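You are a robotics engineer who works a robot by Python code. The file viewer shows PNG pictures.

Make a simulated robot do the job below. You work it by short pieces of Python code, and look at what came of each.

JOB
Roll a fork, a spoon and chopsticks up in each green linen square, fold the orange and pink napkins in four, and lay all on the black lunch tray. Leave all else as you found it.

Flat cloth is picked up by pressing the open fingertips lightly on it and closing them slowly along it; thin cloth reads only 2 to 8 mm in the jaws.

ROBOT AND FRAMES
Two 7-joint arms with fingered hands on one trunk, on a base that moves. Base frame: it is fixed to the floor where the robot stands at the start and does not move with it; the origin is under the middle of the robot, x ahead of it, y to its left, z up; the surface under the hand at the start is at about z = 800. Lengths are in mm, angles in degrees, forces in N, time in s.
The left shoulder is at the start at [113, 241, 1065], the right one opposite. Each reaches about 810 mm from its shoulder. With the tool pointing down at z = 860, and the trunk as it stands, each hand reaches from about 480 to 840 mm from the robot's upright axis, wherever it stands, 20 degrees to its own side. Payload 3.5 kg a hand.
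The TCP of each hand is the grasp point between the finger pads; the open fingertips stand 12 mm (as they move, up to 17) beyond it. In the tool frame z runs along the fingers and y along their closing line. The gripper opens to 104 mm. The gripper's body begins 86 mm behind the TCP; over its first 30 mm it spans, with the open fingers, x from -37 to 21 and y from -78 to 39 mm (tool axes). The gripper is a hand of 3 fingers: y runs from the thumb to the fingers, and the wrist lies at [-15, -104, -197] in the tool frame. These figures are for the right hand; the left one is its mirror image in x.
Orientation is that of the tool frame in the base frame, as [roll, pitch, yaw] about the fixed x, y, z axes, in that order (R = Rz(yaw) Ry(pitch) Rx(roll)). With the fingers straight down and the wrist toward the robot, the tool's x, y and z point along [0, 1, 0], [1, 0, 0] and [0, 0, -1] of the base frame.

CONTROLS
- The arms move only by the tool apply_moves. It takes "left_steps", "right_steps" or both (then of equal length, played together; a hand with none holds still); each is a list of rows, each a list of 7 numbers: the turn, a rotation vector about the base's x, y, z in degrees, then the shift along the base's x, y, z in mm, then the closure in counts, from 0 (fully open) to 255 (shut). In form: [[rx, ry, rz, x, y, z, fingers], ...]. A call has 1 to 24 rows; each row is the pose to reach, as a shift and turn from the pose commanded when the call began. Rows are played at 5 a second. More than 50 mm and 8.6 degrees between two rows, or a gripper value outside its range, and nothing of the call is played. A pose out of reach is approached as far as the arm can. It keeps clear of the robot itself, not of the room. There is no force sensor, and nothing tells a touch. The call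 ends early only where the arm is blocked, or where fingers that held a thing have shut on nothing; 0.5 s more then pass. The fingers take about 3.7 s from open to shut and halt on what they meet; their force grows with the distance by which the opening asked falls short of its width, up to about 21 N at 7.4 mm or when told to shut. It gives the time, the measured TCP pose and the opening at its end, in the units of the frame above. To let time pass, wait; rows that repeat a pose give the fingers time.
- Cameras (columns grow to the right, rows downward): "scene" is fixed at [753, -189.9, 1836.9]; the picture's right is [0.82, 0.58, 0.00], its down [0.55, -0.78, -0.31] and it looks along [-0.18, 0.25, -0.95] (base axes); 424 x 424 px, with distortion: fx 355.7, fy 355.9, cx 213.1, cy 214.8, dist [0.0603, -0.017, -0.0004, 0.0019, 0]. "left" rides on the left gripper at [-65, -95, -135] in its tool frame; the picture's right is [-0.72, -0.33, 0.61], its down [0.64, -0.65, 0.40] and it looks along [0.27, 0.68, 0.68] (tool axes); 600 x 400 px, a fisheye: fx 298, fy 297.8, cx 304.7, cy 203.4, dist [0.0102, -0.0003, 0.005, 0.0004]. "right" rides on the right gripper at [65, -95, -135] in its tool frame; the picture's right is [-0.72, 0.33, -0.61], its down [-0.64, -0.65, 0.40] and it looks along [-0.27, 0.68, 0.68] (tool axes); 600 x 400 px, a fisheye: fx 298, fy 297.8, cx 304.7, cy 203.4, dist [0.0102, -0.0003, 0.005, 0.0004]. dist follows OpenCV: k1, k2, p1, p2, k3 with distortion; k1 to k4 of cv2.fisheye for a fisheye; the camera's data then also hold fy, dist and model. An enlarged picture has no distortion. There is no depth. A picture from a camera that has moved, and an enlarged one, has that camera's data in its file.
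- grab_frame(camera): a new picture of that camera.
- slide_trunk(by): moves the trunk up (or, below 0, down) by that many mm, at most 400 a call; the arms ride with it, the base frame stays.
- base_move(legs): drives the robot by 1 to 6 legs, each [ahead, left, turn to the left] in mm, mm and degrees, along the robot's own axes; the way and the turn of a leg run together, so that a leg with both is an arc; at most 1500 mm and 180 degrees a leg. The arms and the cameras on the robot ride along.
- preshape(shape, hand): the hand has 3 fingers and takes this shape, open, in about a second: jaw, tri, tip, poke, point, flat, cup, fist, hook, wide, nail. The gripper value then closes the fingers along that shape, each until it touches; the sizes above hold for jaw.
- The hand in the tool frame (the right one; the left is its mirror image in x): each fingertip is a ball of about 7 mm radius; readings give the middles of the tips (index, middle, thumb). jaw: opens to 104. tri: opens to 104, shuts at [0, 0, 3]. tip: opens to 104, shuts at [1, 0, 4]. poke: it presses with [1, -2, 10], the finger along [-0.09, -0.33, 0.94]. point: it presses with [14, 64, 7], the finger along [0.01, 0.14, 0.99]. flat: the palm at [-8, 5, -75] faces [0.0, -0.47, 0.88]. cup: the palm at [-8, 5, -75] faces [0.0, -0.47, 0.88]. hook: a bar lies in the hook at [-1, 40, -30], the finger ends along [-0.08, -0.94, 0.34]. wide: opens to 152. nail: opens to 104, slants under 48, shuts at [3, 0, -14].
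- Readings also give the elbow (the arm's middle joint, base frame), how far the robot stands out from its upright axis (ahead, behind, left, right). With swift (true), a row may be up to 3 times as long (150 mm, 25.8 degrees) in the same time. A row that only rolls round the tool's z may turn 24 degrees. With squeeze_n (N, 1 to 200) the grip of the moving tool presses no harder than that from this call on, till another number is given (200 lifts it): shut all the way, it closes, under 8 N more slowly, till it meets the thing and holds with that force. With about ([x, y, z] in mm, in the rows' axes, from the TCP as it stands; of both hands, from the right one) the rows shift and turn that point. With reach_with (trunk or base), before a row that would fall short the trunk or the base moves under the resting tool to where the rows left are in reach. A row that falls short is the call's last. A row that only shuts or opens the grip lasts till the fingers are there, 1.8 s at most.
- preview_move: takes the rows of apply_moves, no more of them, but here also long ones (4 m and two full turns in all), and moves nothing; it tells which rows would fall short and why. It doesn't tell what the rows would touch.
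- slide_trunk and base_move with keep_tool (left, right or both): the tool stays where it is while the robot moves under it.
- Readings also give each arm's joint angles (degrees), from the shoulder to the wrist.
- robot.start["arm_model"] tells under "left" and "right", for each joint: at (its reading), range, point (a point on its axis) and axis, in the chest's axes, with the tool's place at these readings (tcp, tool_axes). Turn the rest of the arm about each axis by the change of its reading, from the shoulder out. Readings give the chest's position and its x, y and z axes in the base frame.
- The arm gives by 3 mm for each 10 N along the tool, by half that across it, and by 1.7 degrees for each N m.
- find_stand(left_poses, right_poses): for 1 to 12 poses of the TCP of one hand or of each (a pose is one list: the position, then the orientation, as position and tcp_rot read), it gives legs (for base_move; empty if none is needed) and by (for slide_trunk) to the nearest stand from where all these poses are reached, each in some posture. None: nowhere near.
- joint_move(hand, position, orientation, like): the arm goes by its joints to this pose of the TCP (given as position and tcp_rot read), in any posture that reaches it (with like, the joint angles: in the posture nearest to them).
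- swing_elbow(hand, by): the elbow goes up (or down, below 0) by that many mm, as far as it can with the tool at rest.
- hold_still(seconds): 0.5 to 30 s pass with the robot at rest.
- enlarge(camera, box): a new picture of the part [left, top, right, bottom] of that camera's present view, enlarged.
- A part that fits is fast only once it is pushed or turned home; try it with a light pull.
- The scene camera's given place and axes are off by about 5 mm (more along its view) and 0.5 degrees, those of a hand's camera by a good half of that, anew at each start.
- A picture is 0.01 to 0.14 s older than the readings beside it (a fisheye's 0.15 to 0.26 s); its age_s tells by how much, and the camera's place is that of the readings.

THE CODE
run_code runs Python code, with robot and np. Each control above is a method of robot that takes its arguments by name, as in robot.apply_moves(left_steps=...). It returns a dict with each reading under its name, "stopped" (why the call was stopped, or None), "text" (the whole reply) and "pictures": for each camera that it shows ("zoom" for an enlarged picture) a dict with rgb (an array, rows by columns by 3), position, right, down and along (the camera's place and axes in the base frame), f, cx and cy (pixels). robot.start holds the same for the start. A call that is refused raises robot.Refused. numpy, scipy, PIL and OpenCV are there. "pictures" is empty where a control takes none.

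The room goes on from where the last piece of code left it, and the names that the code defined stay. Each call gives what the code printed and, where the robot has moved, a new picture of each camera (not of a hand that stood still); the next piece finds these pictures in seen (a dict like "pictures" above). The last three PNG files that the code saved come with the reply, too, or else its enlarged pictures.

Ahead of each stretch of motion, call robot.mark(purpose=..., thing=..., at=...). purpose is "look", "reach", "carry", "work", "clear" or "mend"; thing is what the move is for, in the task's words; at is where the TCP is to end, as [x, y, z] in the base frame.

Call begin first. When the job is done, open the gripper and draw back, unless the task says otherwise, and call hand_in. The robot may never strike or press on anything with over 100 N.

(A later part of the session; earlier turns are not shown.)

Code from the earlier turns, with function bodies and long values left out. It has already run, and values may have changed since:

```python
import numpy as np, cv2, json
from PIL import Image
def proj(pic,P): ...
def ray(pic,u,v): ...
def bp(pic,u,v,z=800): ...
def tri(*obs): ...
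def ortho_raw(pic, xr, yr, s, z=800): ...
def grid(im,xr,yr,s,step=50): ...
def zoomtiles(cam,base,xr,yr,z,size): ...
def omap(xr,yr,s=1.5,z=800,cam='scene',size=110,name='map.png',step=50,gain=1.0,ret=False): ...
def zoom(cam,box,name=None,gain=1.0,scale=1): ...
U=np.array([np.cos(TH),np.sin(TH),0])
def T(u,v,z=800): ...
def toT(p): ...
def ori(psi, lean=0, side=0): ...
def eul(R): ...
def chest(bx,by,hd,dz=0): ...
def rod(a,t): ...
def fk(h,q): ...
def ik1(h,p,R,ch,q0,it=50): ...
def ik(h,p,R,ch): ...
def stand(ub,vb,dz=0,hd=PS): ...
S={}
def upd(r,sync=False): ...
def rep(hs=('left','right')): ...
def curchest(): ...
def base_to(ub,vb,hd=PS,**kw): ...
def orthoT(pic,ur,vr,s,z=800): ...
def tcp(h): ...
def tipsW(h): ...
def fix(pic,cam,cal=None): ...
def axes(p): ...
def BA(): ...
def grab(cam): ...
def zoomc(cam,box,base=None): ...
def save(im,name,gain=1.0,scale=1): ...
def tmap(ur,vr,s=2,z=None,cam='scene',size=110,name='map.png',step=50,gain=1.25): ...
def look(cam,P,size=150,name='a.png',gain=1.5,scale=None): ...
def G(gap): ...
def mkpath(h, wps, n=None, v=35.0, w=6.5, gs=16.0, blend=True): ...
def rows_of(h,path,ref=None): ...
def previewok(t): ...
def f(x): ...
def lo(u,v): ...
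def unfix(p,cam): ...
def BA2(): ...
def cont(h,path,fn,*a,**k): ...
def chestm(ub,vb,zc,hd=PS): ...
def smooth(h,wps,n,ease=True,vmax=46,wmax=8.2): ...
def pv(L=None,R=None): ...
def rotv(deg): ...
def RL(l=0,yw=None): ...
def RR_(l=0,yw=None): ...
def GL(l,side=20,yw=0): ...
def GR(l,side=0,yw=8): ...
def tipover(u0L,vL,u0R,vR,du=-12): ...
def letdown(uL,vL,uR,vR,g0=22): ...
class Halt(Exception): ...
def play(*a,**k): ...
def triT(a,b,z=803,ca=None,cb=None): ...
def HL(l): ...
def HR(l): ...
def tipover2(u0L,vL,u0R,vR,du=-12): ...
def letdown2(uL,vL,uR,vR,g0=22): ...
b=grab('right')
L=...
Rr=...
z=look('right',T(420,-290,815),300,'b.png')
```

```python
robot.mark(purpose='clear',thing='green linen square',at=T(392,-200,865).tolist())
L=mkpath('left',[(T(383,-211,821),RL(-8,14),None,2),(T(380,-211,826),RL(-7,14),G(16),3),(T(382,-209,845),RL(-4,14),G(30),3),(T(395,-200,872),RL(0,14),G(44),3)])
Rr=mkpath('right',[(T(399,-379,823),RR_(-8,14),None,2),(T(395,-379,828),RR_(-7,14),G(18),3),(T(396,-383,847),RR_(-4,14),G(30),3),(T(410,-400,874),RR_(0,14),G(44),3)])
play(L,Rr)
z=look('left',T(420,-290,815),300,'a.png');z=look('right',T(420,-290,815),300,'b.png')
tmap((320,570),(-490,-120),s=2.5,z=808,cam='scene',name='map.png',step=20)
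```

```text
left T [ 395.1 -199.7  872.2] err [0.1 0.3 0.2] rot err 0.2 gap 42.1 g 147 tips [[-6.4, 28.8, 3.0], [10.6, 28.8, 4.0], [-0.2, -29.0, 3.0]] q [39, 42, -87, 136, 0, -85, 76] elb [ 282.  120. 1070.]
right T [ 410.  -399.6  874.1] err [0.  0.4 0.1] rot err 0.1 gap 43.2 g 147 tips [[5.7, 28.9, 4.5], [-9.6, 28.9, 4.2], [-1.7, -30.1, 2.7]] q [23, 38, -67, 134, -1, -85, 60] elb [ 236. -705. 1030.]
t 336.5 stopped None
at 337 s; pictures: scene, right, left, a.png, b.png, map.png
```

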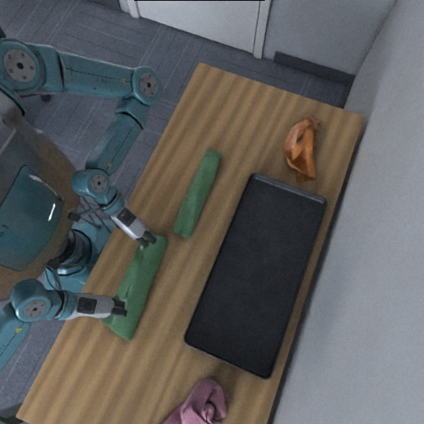

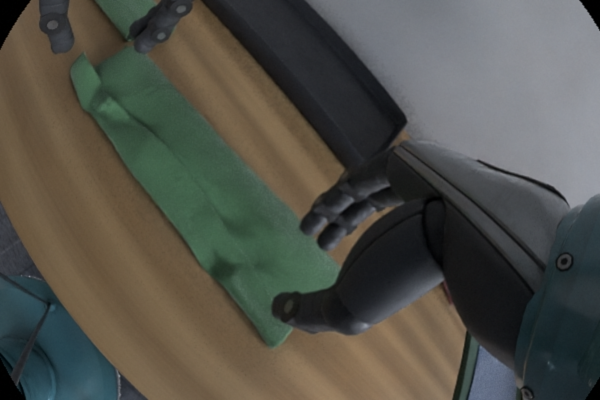

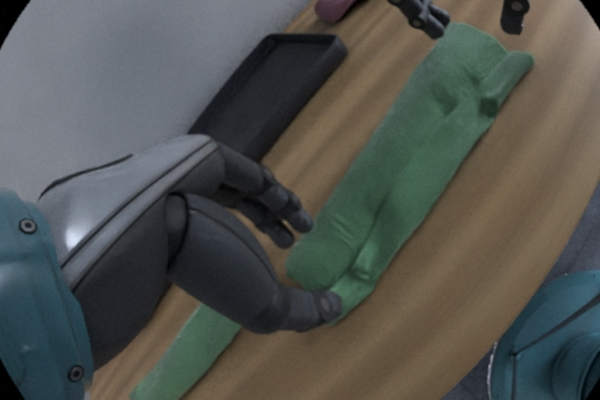

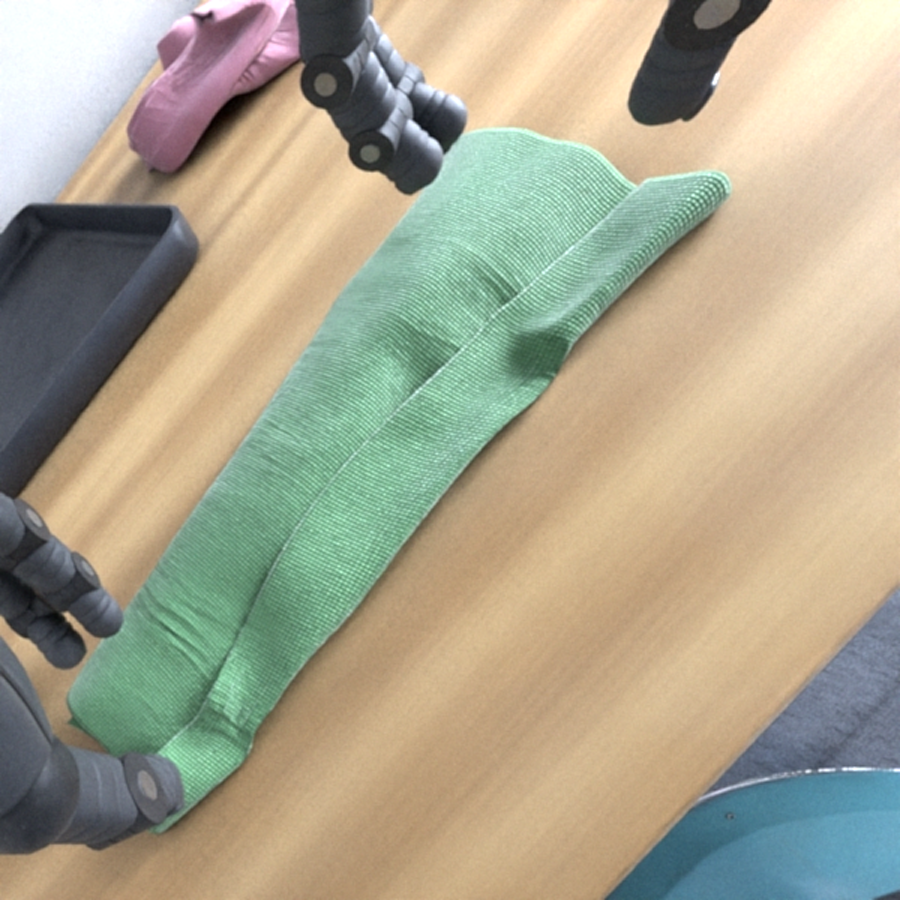

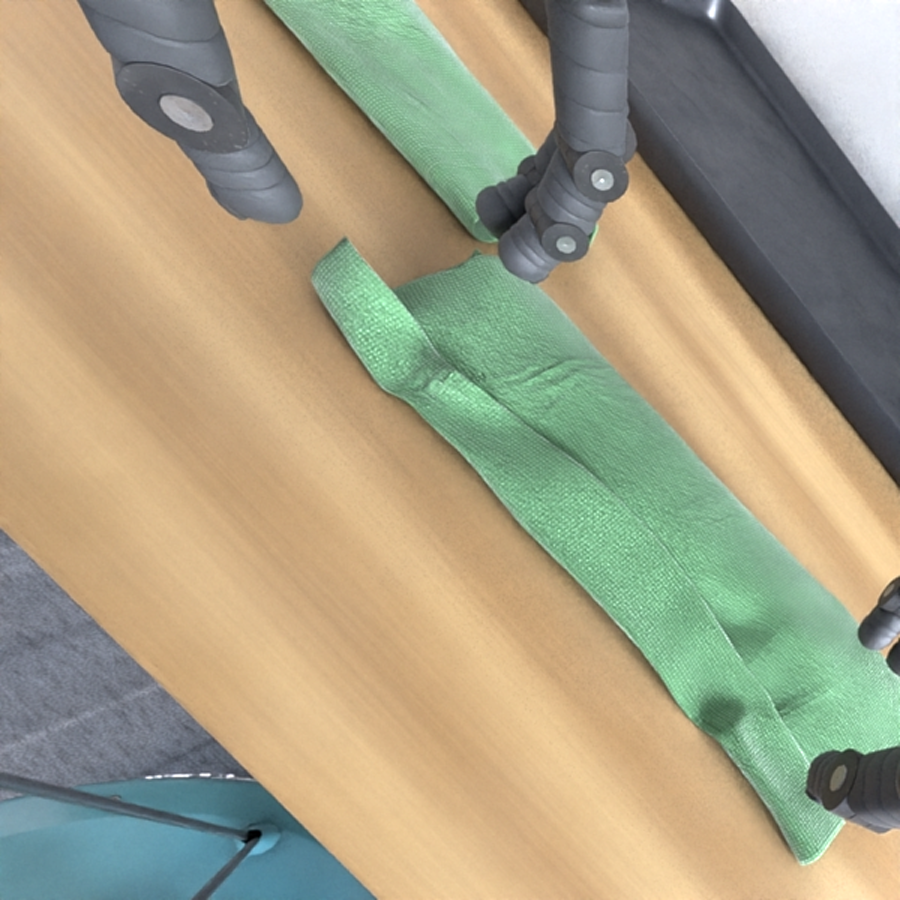

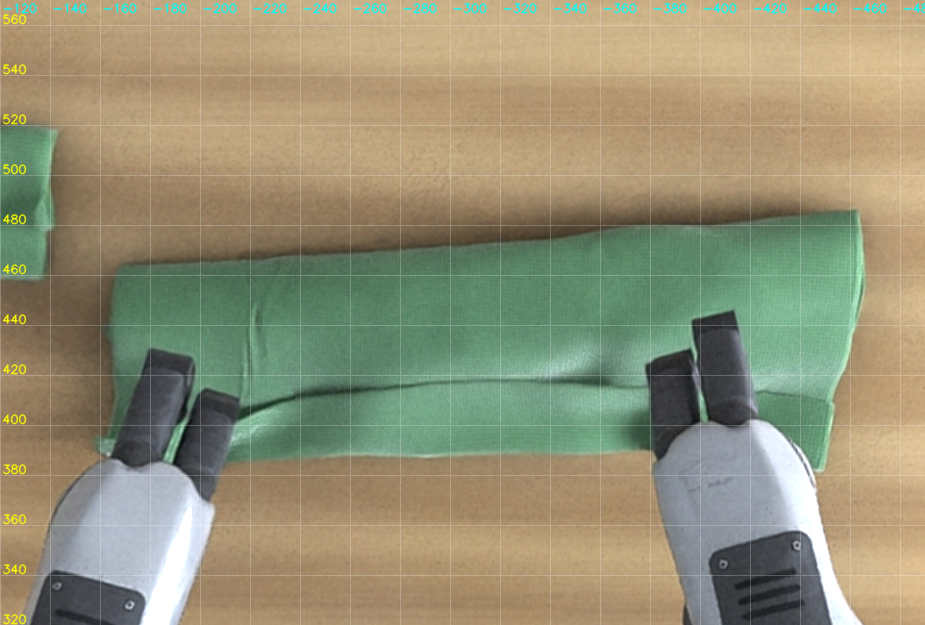

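```python
tmap((350,510),(-260,-130),s=5,z=808,cam='left',size=160,name='a.png',step=10)
tmap((350,510),(-490,-360),s=5,z=808,cam='right',size=160,name='b.png',step=10)
im=Image.new('RGB',(1300,800)); im.paste(Image.open('a.png'),(0,0)); im.paste(Image.open('b.png'),(650,0)); im.save('a.png')
tmap((350,510),(-260,-130),s=5,z=808,cam='right',size=120,name='c.png',step=10)
tmap((350,510),(-490,-360),s=5,z=808,cam='left',size=120,name='b.png',step=10)
im=Image.new('RGB',(1300,800)); im.paste(Image.open('c.png'),(0,0)); im.paste(Image.open('b.png'),(650,0)); im.save('b.png')
import os; os.remove('c.png')
```

```text
at 337 s; pictures: a.png, b.png
```

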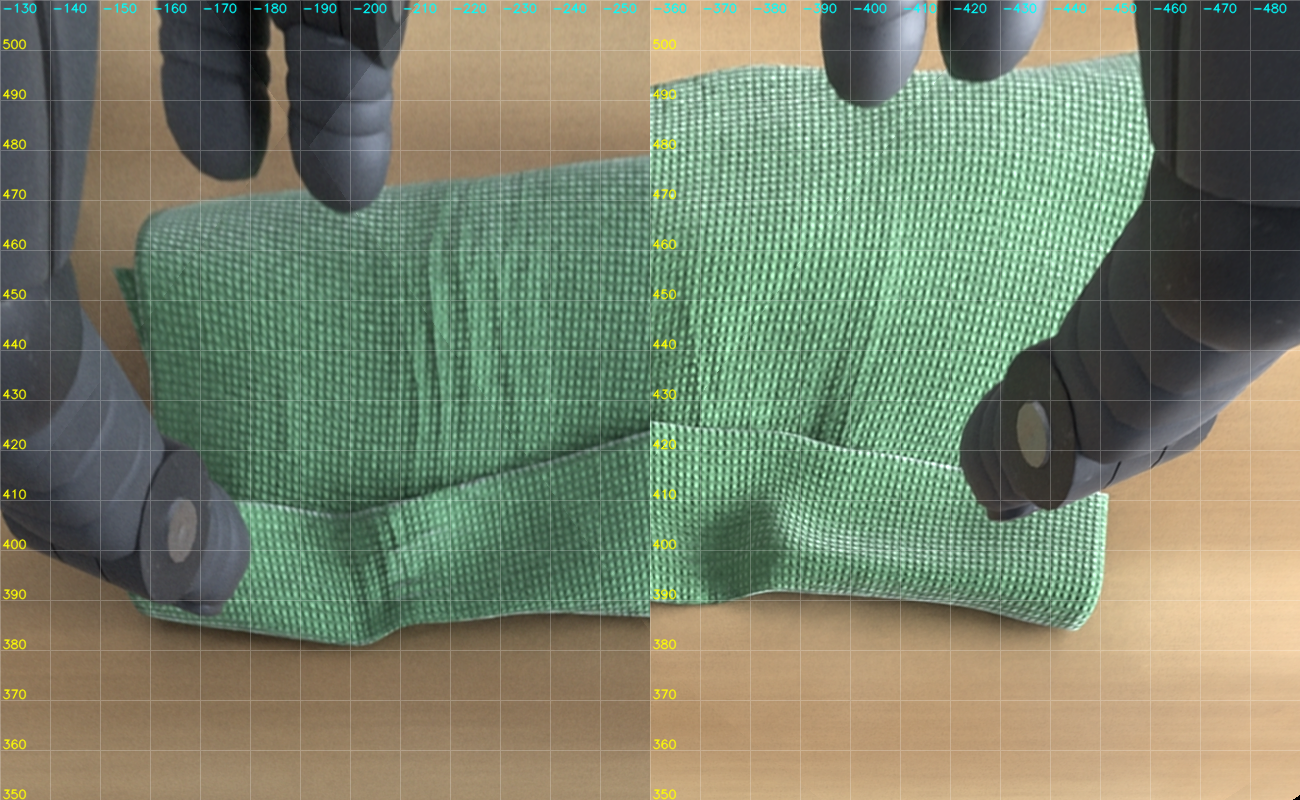

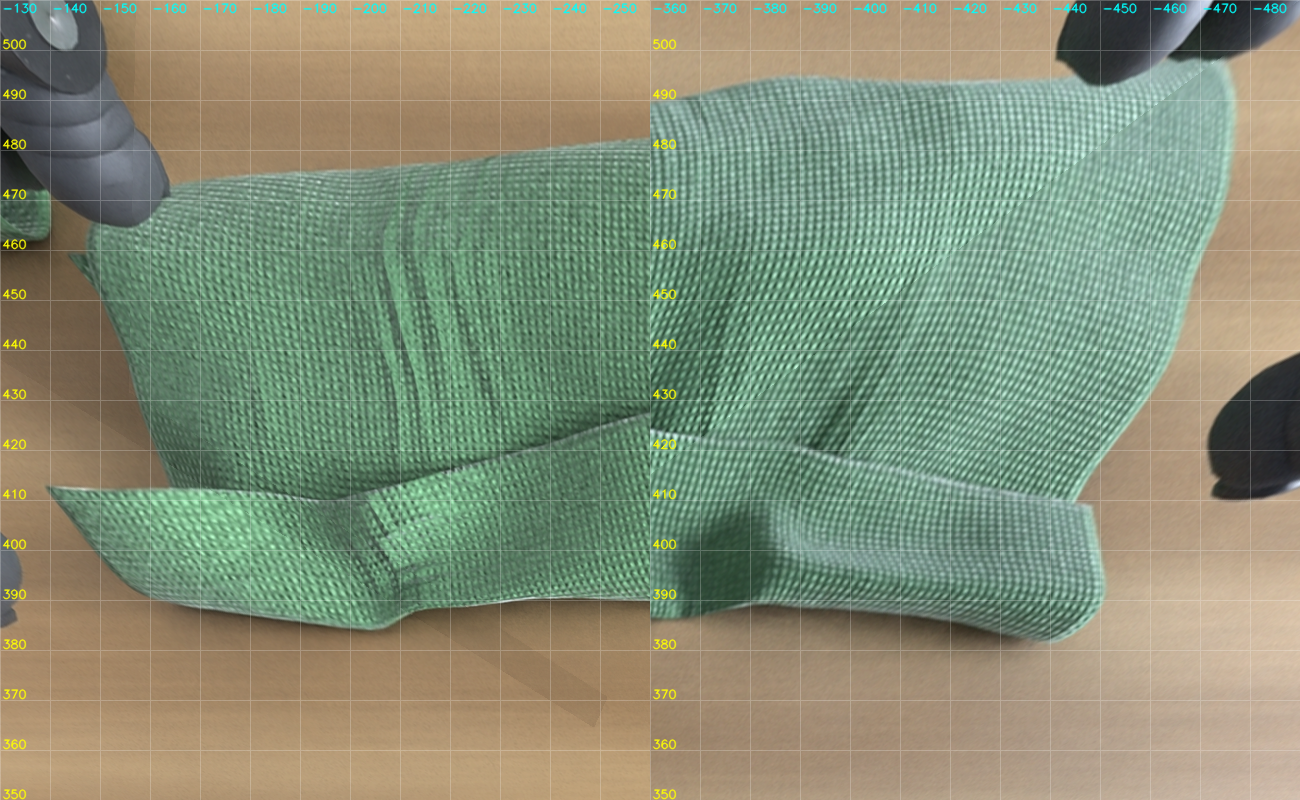

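```python
robot.mark(purpose='reach',thing='second green roll',at=T(442.5,-178,811).tolist())
L=smooth('left',[(T(432,-183,858),RL(-1,8),G(54)),(T(443.5,-178,834),RL(-1.5,6),G(57))],7)
Rr=smooth('right',[(T(447,-433,860),RR_(-1,8),G(58)),(T(459.5,-442,836),RR_(-1.5,6),G(63))],7)
L=cont('left',L,mkpath,[(T(442.5,-178,811),None,None,4)]); Rr=cont('right',Rr,mkpath,[(T(458.5,-442,811),None,None,4)])
play(L,Rr)
print(np.round([toT(p) for p in tipsW('left')],1));print(np.round([toT(p) for p in tipsW('right')],1))
z=look('left',T(435,-185,812),220,'a.png');z=look('right',T(450,-435,812),220,'b.png')
```

```text
left T [ 442.8 -178.4  813.2] err [ 0.3 -0.4  2.2] rot err 0.4 gap 56.2 g 115 tips [[-6.1, 34.7, 3.9], [11.4, 35.5, 4.4], [1.7, -35.9, 3.2]] q [36, 41, -85, 121, -3, -76, 82] elb [ 277.  115. 1062.]
right T [ 458.3 -441.9  812.5] err [-0.2  0.1  1.5] rot err 0.3 gap 61.6 g 101 tips [[6.3, 38.5, 3.5], [-10.9, 38.7, 3.9], [-1.3, -39.3, 3.2]] q [21, 40, -64, 120, -3, -72, 66] elb [ 226. -717. 1035.]
t 339.1 stopped None
[[ 476.7 -188.2  810.2]
 [ 479.4 -170.9  809.8]
 [ 407.4 -172.7  809.1]]
[[ 496.1 -431.7  809.9]
 [ 498.  -448.8  809.5]
 [ 419.5 -447.3  808.4]]
at 339 s; pictures: scene, right, left, a.png, b.png
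```

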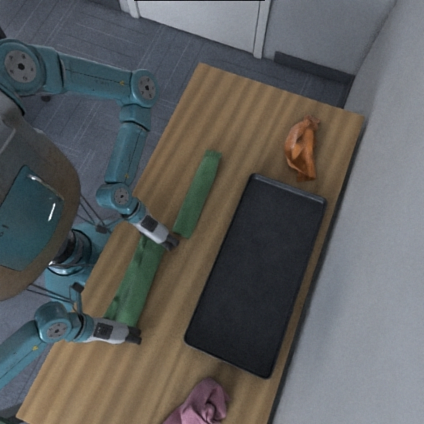

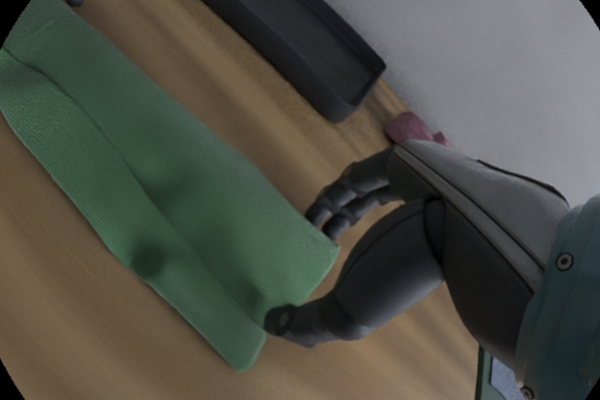

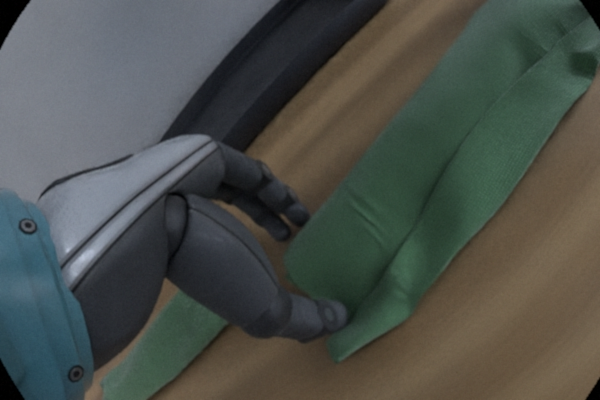

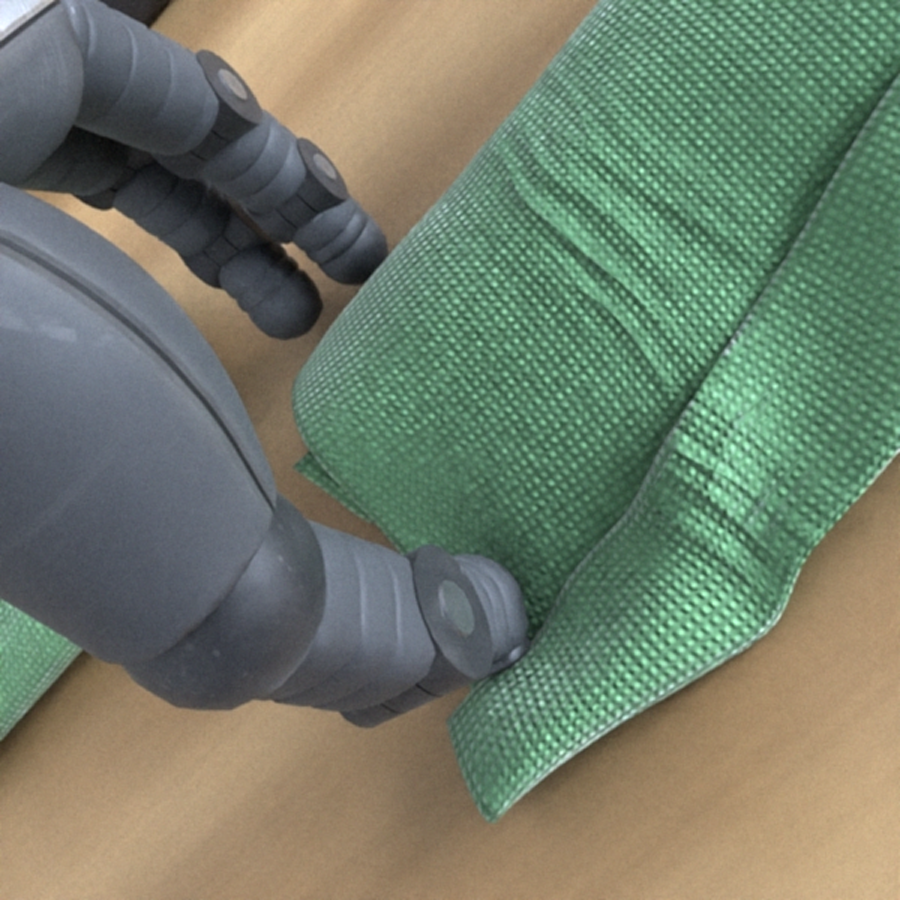

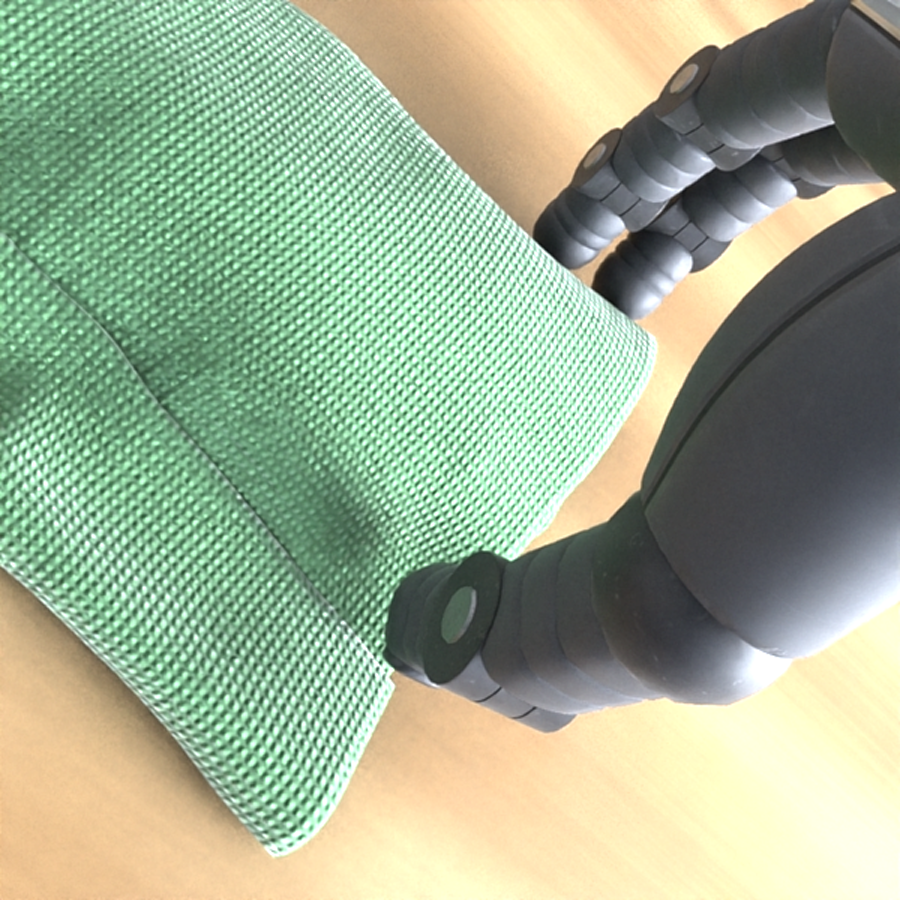

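```python
L=mkpath('left',[(T(442.5,-180,815.5),None,None,1),(T(442.5,-182,815),RL(-1.5,4),None,1),(T(442.5,-182,810.5),None,G(52),2),(T(442.5,-182,809.5),None,255,12),(None,None,255,2)])
Rr=mkpath('right',[(T(458.5,-439,815.5),None,None,1),(T(458.5,-436,815),RR_(-1.5,2),None,1),(T(458.5,-436,810.5),None,G(58),2),(T(458.5,-436,809.5),None,255,12),(None,None,255,2)])
play(L,Rr,squeeze_n=20)
z=look('left',T(440,-195,812),220,'a.png');z=look('right',T(455,-425,812),220,'b.png')
tmap((320,570),(-490,-120),s=2.5,z=808,cam='scene',name='map.png',step=20)
```

```text
left T [ 442.6 -181.8  811.2] err [0.1 0.2 1.7] rot err 0.1 gap 9.4 g 255 tips [[-6.9, 11.3, 3.7], [10.7, 11.4, 2.8], [-1.4, -4.8, 1.4]] q [36, 40, -84, 120, -4, -78, 83] elb [ 276.  110. 1056.]
right T [ 458.3 -435.4  810.9] err [-0.2  0.6  1.4] rot err 0.3 gap 7.6 g 255 tips [[5.6, 10.0, 3.2], [-11.6, 10.4, 2.1], [0.6, -2.3, -0.1]] q [20, 37, -63, 119, -6, -75, 69] elb [ 225. -705. 1025.]
t 345.3 stopped None
at 345 s; pictures: scene, right, left, a.png, b.png, map.png
```

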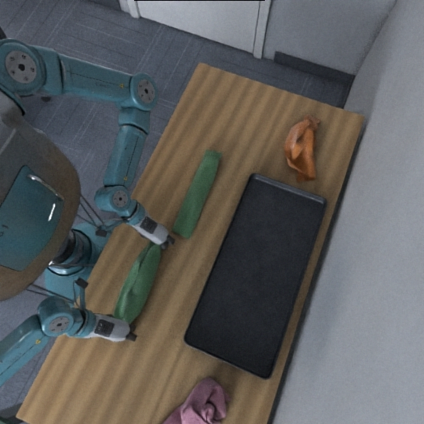

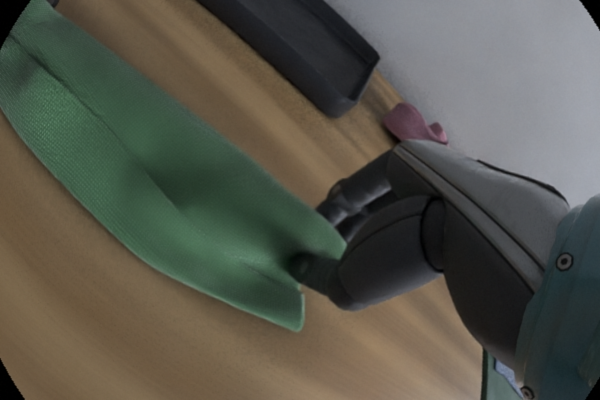

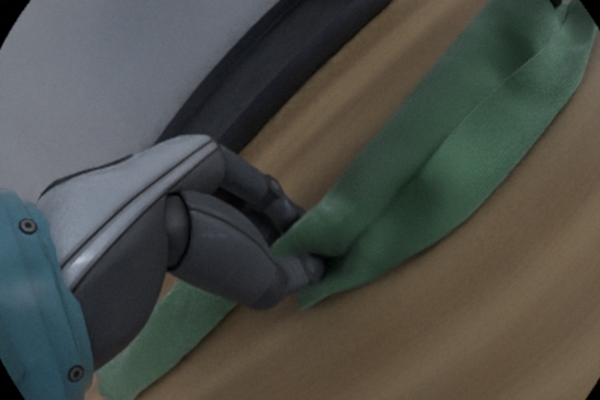

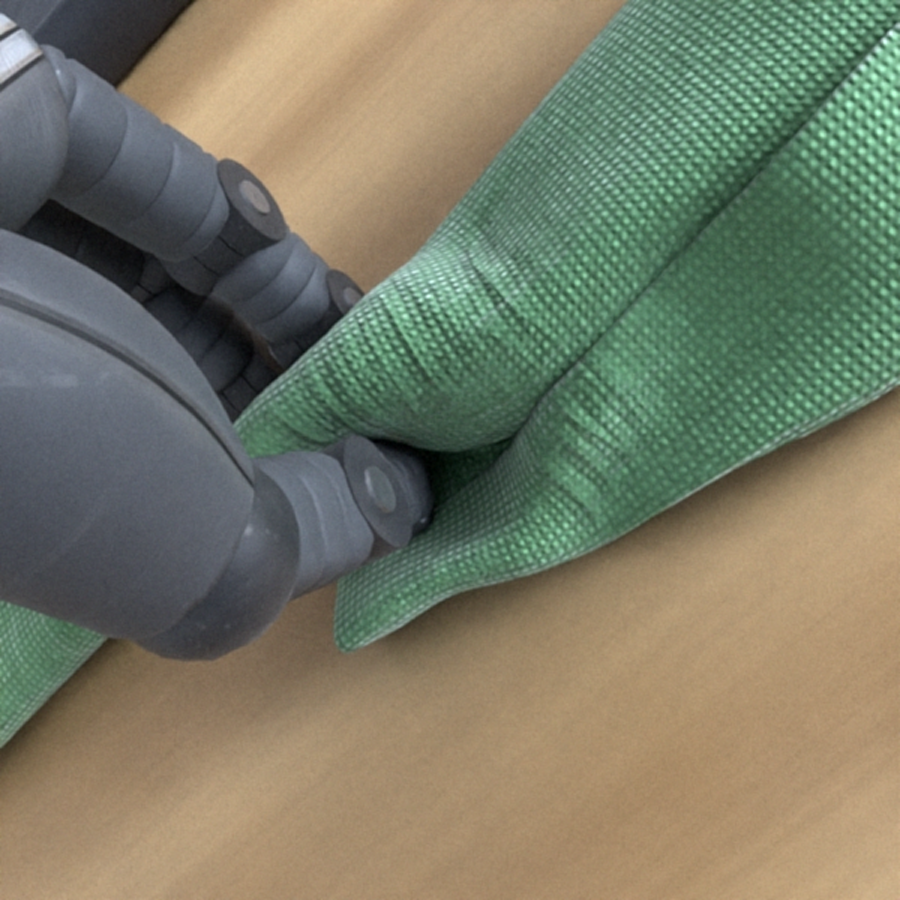

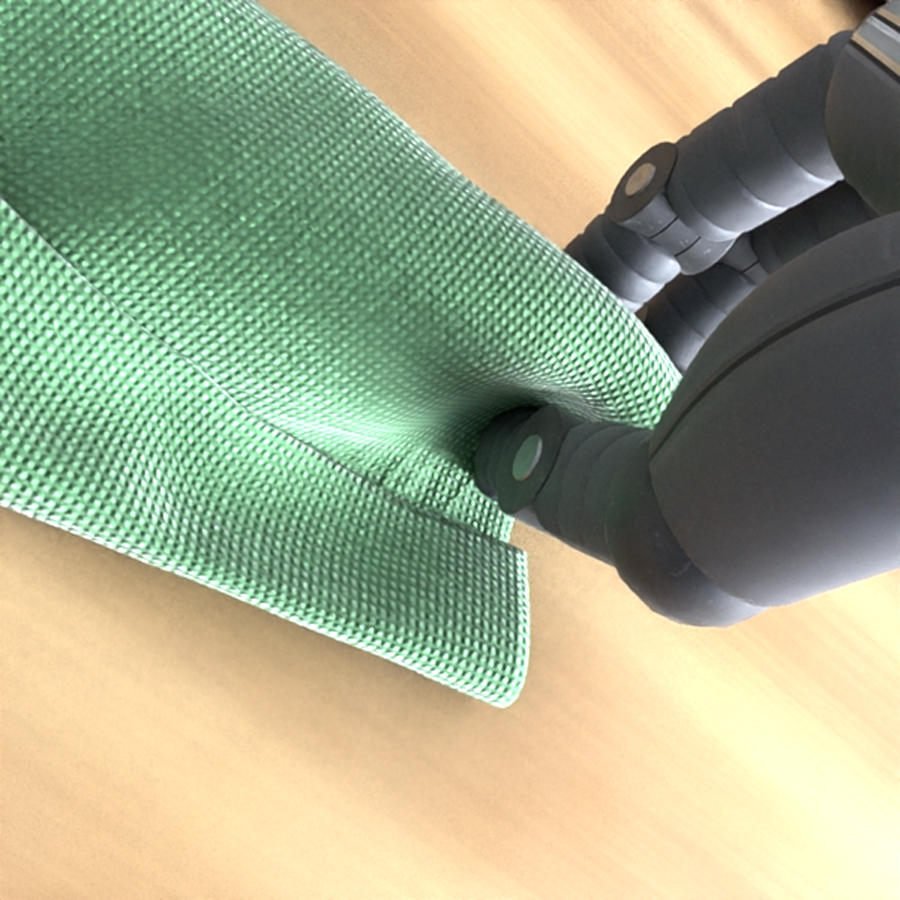

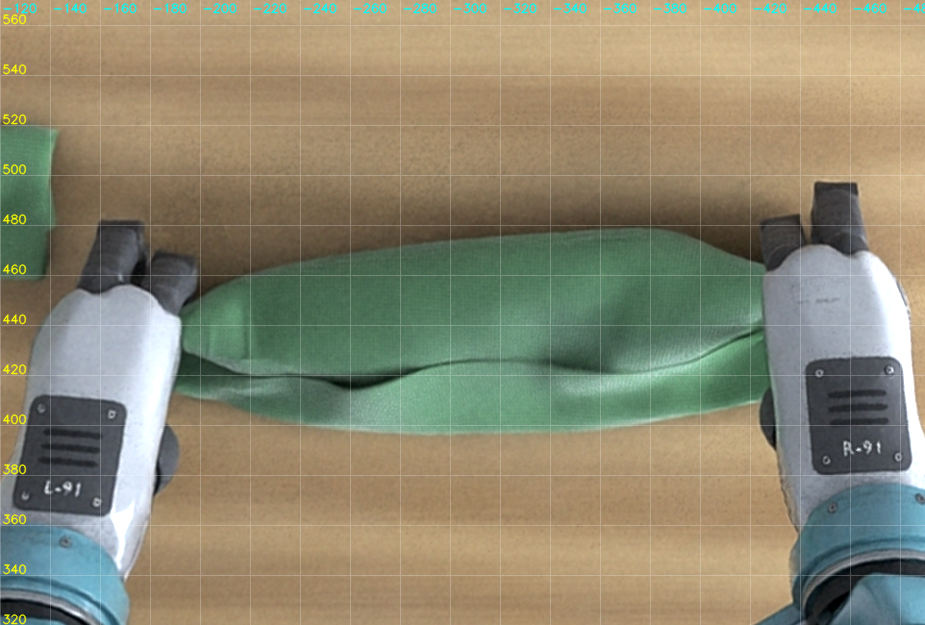

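```python
robot.mark(purpose='work',thing='second green roll',at=T(470,-182,880).tolist())
L=mkpath('left',[(T(445,-182,835),None,None,4)]); Rr=mkpath('right',[(T(458,-436,835),None,None,4)])
play(L,Rr)
if min(S['left_finger_gap'],S['right_finger_gap'])>4:
    L=smooth('left',[(T(455,-182,862),RL(-5,5),None),(T(480,-182,885),RL(-10,6),None)],7); Rr=smooth('right',[(T(463,-436,862),RR_(-5,4),None),(T(482,-436,885),RR_(-10,6),None)],7)
    play(L,Rr)
z=look('left',T(470,-300,860),330,'a.png');z=look('right',T(470,-310,860),330,'b.png')
z=look('scene',T(470,-310,860),130,'c.png')
```

```text
left T [ 444.8 -182.   835.2] err [-0.2 -0.   0.2] rot err 0.2 gap 6.8 g 255 tips [[-4.6, 11.8, 3.6], [11.2, 10.1, 3.4], [-1.1, -4.0, 0.8]] q [38, 41, -84, 124, -1, -81, 82] elb [ 283.  113. 1064.]
right T [ 457.7 -436.1  834.7] err [-0.3 -0.1 -0.3] rot err 0.3 gap 7.2 g 255 tips [[5.2, 10.2, 4.1], [-11.6, 10.4, 2.1], [-0.6, -2.2, 1.3]] q [21, 38, -62, 123, -4, -79, 67] elb [ 228. -708. 1029.]
t 346.6 stopped None
left T [ 480.  -181.8  885.1] err [0.  0.2 0.1] rot err 0.3 gap 6.8 g 255 tips [[-4.6, 11.8, 3.6], [11.2, 10.1, 3.4], [-1.1, -4.0, 0.8]] q [41, 42, -82, 129, -5, -82, 79] elb [ 293.  119. 1076.]
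right T [ 482.  -435.7  885.4] err [-0.   0.3  0.4] rot err 0.1 gap 7.2 g 255 tips [[5.2, 10.2, 4.1], [-11.6, 10.4, 2.1], [-0.6, -2.2, 1.3]] q [24, 40, -62, 130, -7, -79, 65] elb [ 239. -718. 1041.]
t 348.7 stopped None
at 349 s; pictures: scene, right, left, a.png, b.png, c.png
```

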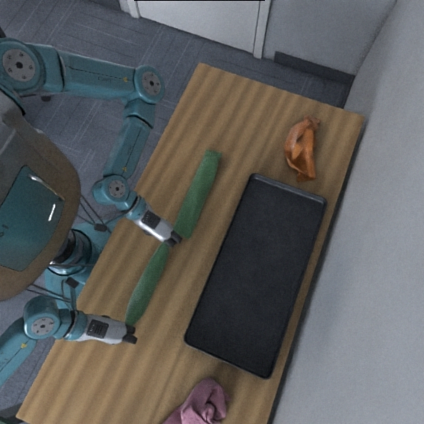

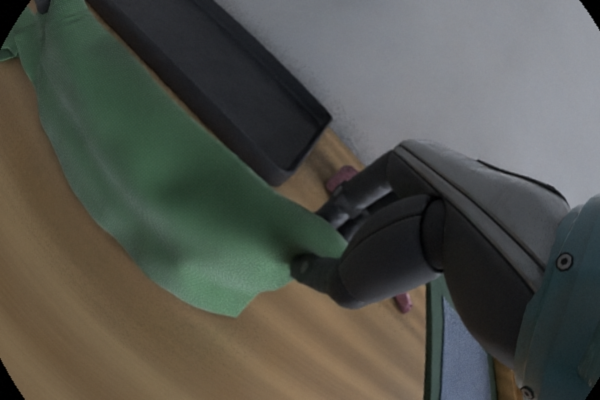

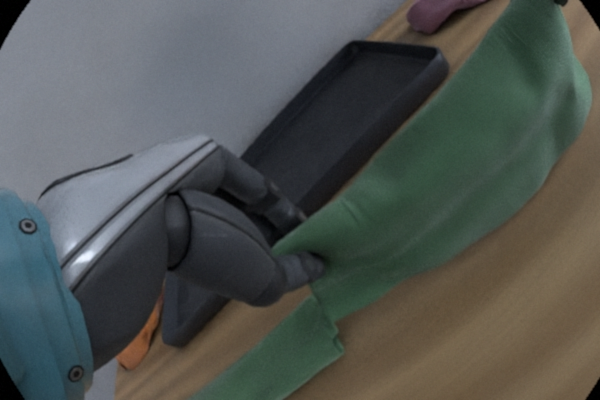

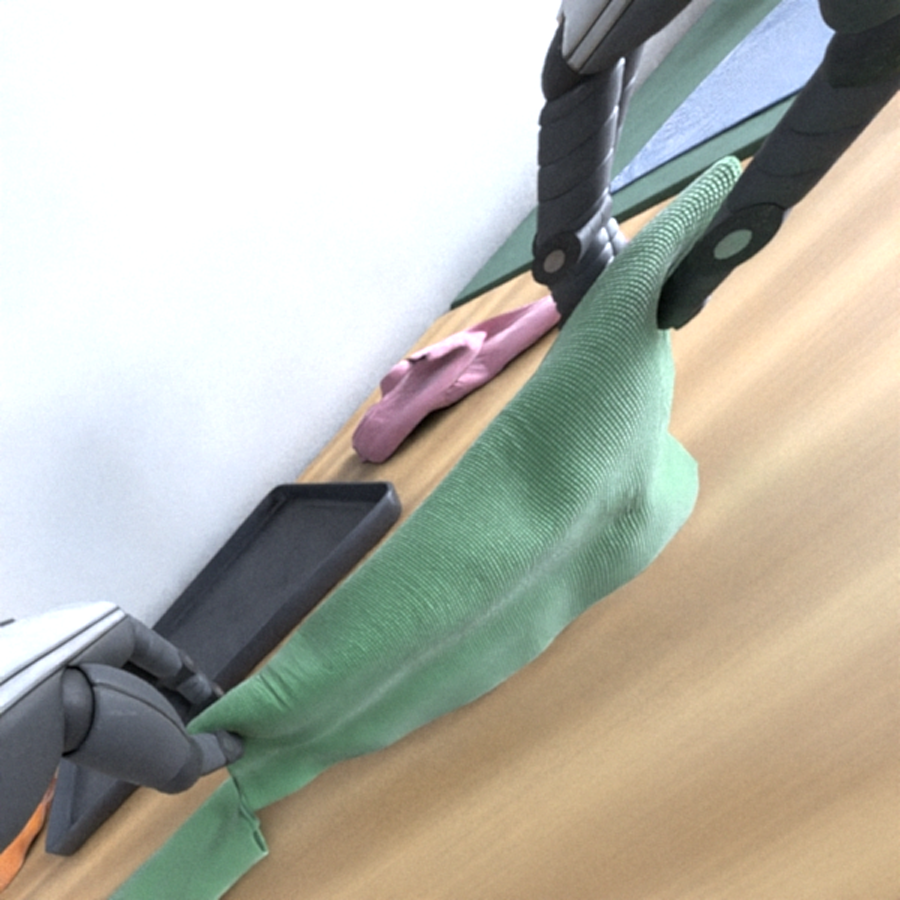

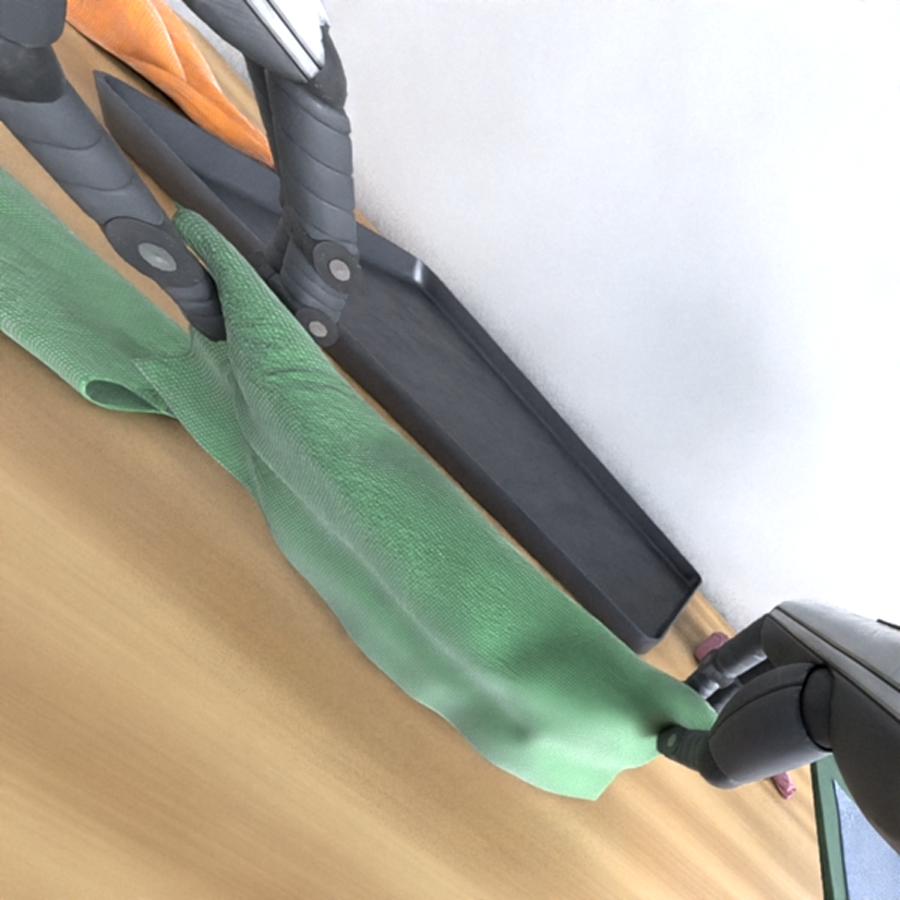

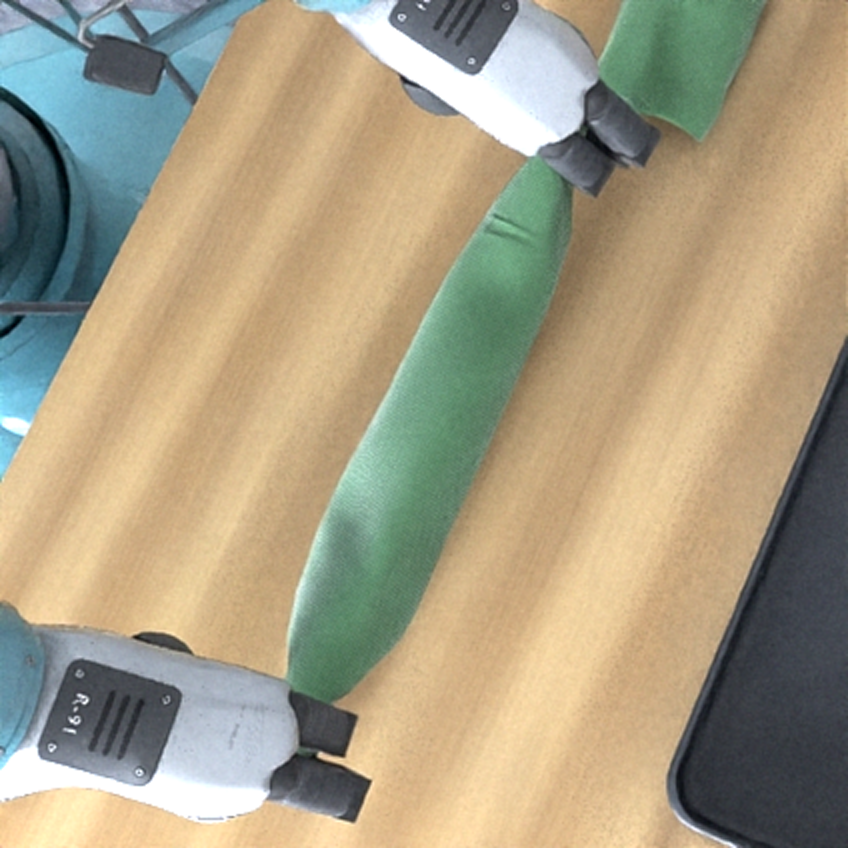

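```python
lf=grab('left'); rt=grab('right')
def tT(*o):
    p,e=tri(*o); return np.round(toT(p),1),e
print(tT((rt,237,316),(lf,591,92)))
def on_u(pic,x,y,u):
    d=ray(pic,x,y); o=np.array(pic['position'],float)
    if isinstance(d,tuple): o,d=d
    t=(u-o@U)/(d@U); return np.round(toT(o+t*d),1)
for u in (460,470,480):
    print(u,on_u(rt,110,235,u),on_u(lf,510,215,u),on_u(lf,440,265,u),on_u(rt,150,205,u))
```

```text
(array([ 476.4, -450. ,  785.3]), [7.0, 7.0])
460 [ 460.  -331.1  784.7] [ 460.  -299.4  786.5] [ 460.  -233.9  811.8] [ 460.  -347.3  852.5]
470 [ 470.  -326.7  764.1] [ 470.  -305.3  766.6] [ 470.  -233.6  794.3] [ 470.  -344.4  838.4]
480 [ 480.  -322.3  743.6] [ 480.  -311.3  746.7] [ 480.  -233.4  776.8] [ 480.  -341.5  824.3]
at 349 s; pictures: none, as the robot has not moved
```

```python
zl=look('left',T(470,-300,860),330,None);zr=look('right',T(470,-310,860),330,None)
for a,b in [((697,462),(597,797)),((690,512),(597,797)),((668,432),(620,770)),((545,645),(435,715)),((390,748),(280,555)),((325,770),(250,485)),((258,810),(135,360)),((640,520),(520,740))]:
    print(a,b,tT((zl,a[0]/1.5,a[1]/1.5),(zr,b[0]/1.5,b[1]/1.5)))
```

```text
(697, 462) (597, 797) (array([ 470.7, -444.3,  806.9]), [1.9, 1.9])
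(690, 512) (597, 797) (array([ 481.7, -453.3,  772. ]), [10.7, 10.7])
(668, 432) (620, 770) (array([ 480.9, -441. ,  828.7]), [3.4, 3.4])
(545, 645) (435, 715) (array([ 453.8, -336.1,  794.6]), [0.4, 0.4])
(390, 748) (280, 555) (array([ 452.6, -239.1,  820.9]), [1.5, 1.5])
(325, 770) (250, 485) (array([ 466.5, -203.4,  825.3]), [2.3, 2.3])
(258, 810) (135, 360) (array([ 462. , -161.7,  846.2]), [2.3, 2.3])
(640, 520) (520, 740) (array([ 448.6, -380.3,  838.1]), [1.6, 1.6])
at 349 s; pictures: 1203_zoom.png, 1205_zoom.png
```

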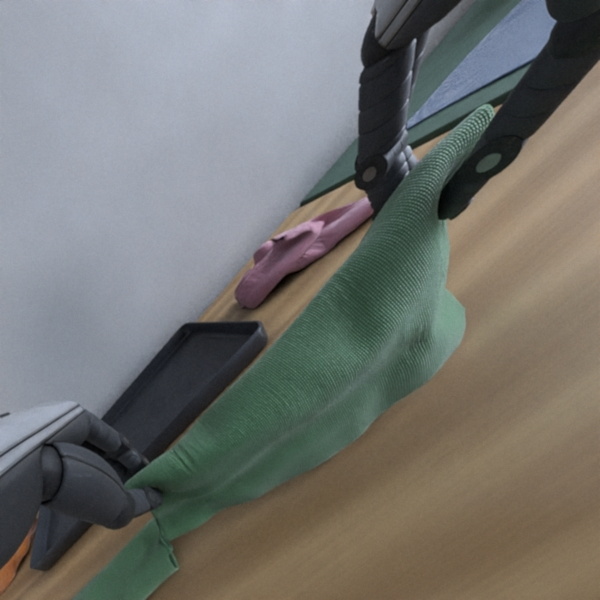

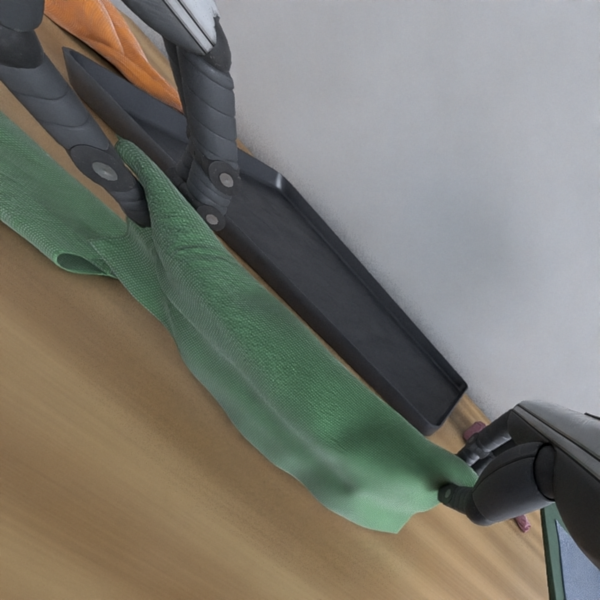

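```python
robot.mark(purpose='work',thing='second green roll',at=T(558,-182,816).tolist())
def both(wp,n,vL,vR,yw=6,dR=(0,0)):
    L=smooth('left',[(T(w[0],vL,w[1]),RL(w[2],yw),None) for w in wp],n)
    Rr=smooth('right',[(T(w[0]+dR[0],vR,w[1]+dR[1]),RR_(w[2],yw),None) for w in wp],n)
    n=max(len(L),len(Rr)); L+= [L[-1]]*(n-len(L)); Rr+=[Rr[-1]]*(n-len(Rr))
    return L,Rr
L,Rr=both([(520,900,-8),(575,903,-5),(596,894,-3),(588,878,-3),(565,866,-3),(540,856,-2)],18,-182,-436,dR=(0,2))
play(L,Rr)
z=look('left',T(525,-300,835),330,'a.png');z=look('right',T(525,-310,835),330,'b.png')
z=look('scene',T(540,-310,830),130,'c.png')
```

```text
left T [ 540.2 -181.8  855.9] err [ 0.2  0.2 -0.1] rot err 0.3 gap 6.8 g 255 tips [[-4.6, 11.8, 3.6], [11.2, 10.1, 3.4], [-1.1, -4.0, 0.8]] q [48, 38, -79, 112, 12, -72, 73] elb [ 324.  101. 1086.]
right T [ 540.3 -435.7  857.7] err [ 0.3  0.3 -0.3] rot err 0.1 gap 7.2 g 255 tips [[5.2, 10.2, 4.1], [-11.6, 10.4, 2.1], [-0.6, -2.2, 1.3]] q [32, 35, -58, 113, 9, -74, 58] elb [ 277. -695. 1043.]
t 353.1 stopped None
at 353 s; pictures: scene, right, left, a.png, b.png, c.png
```

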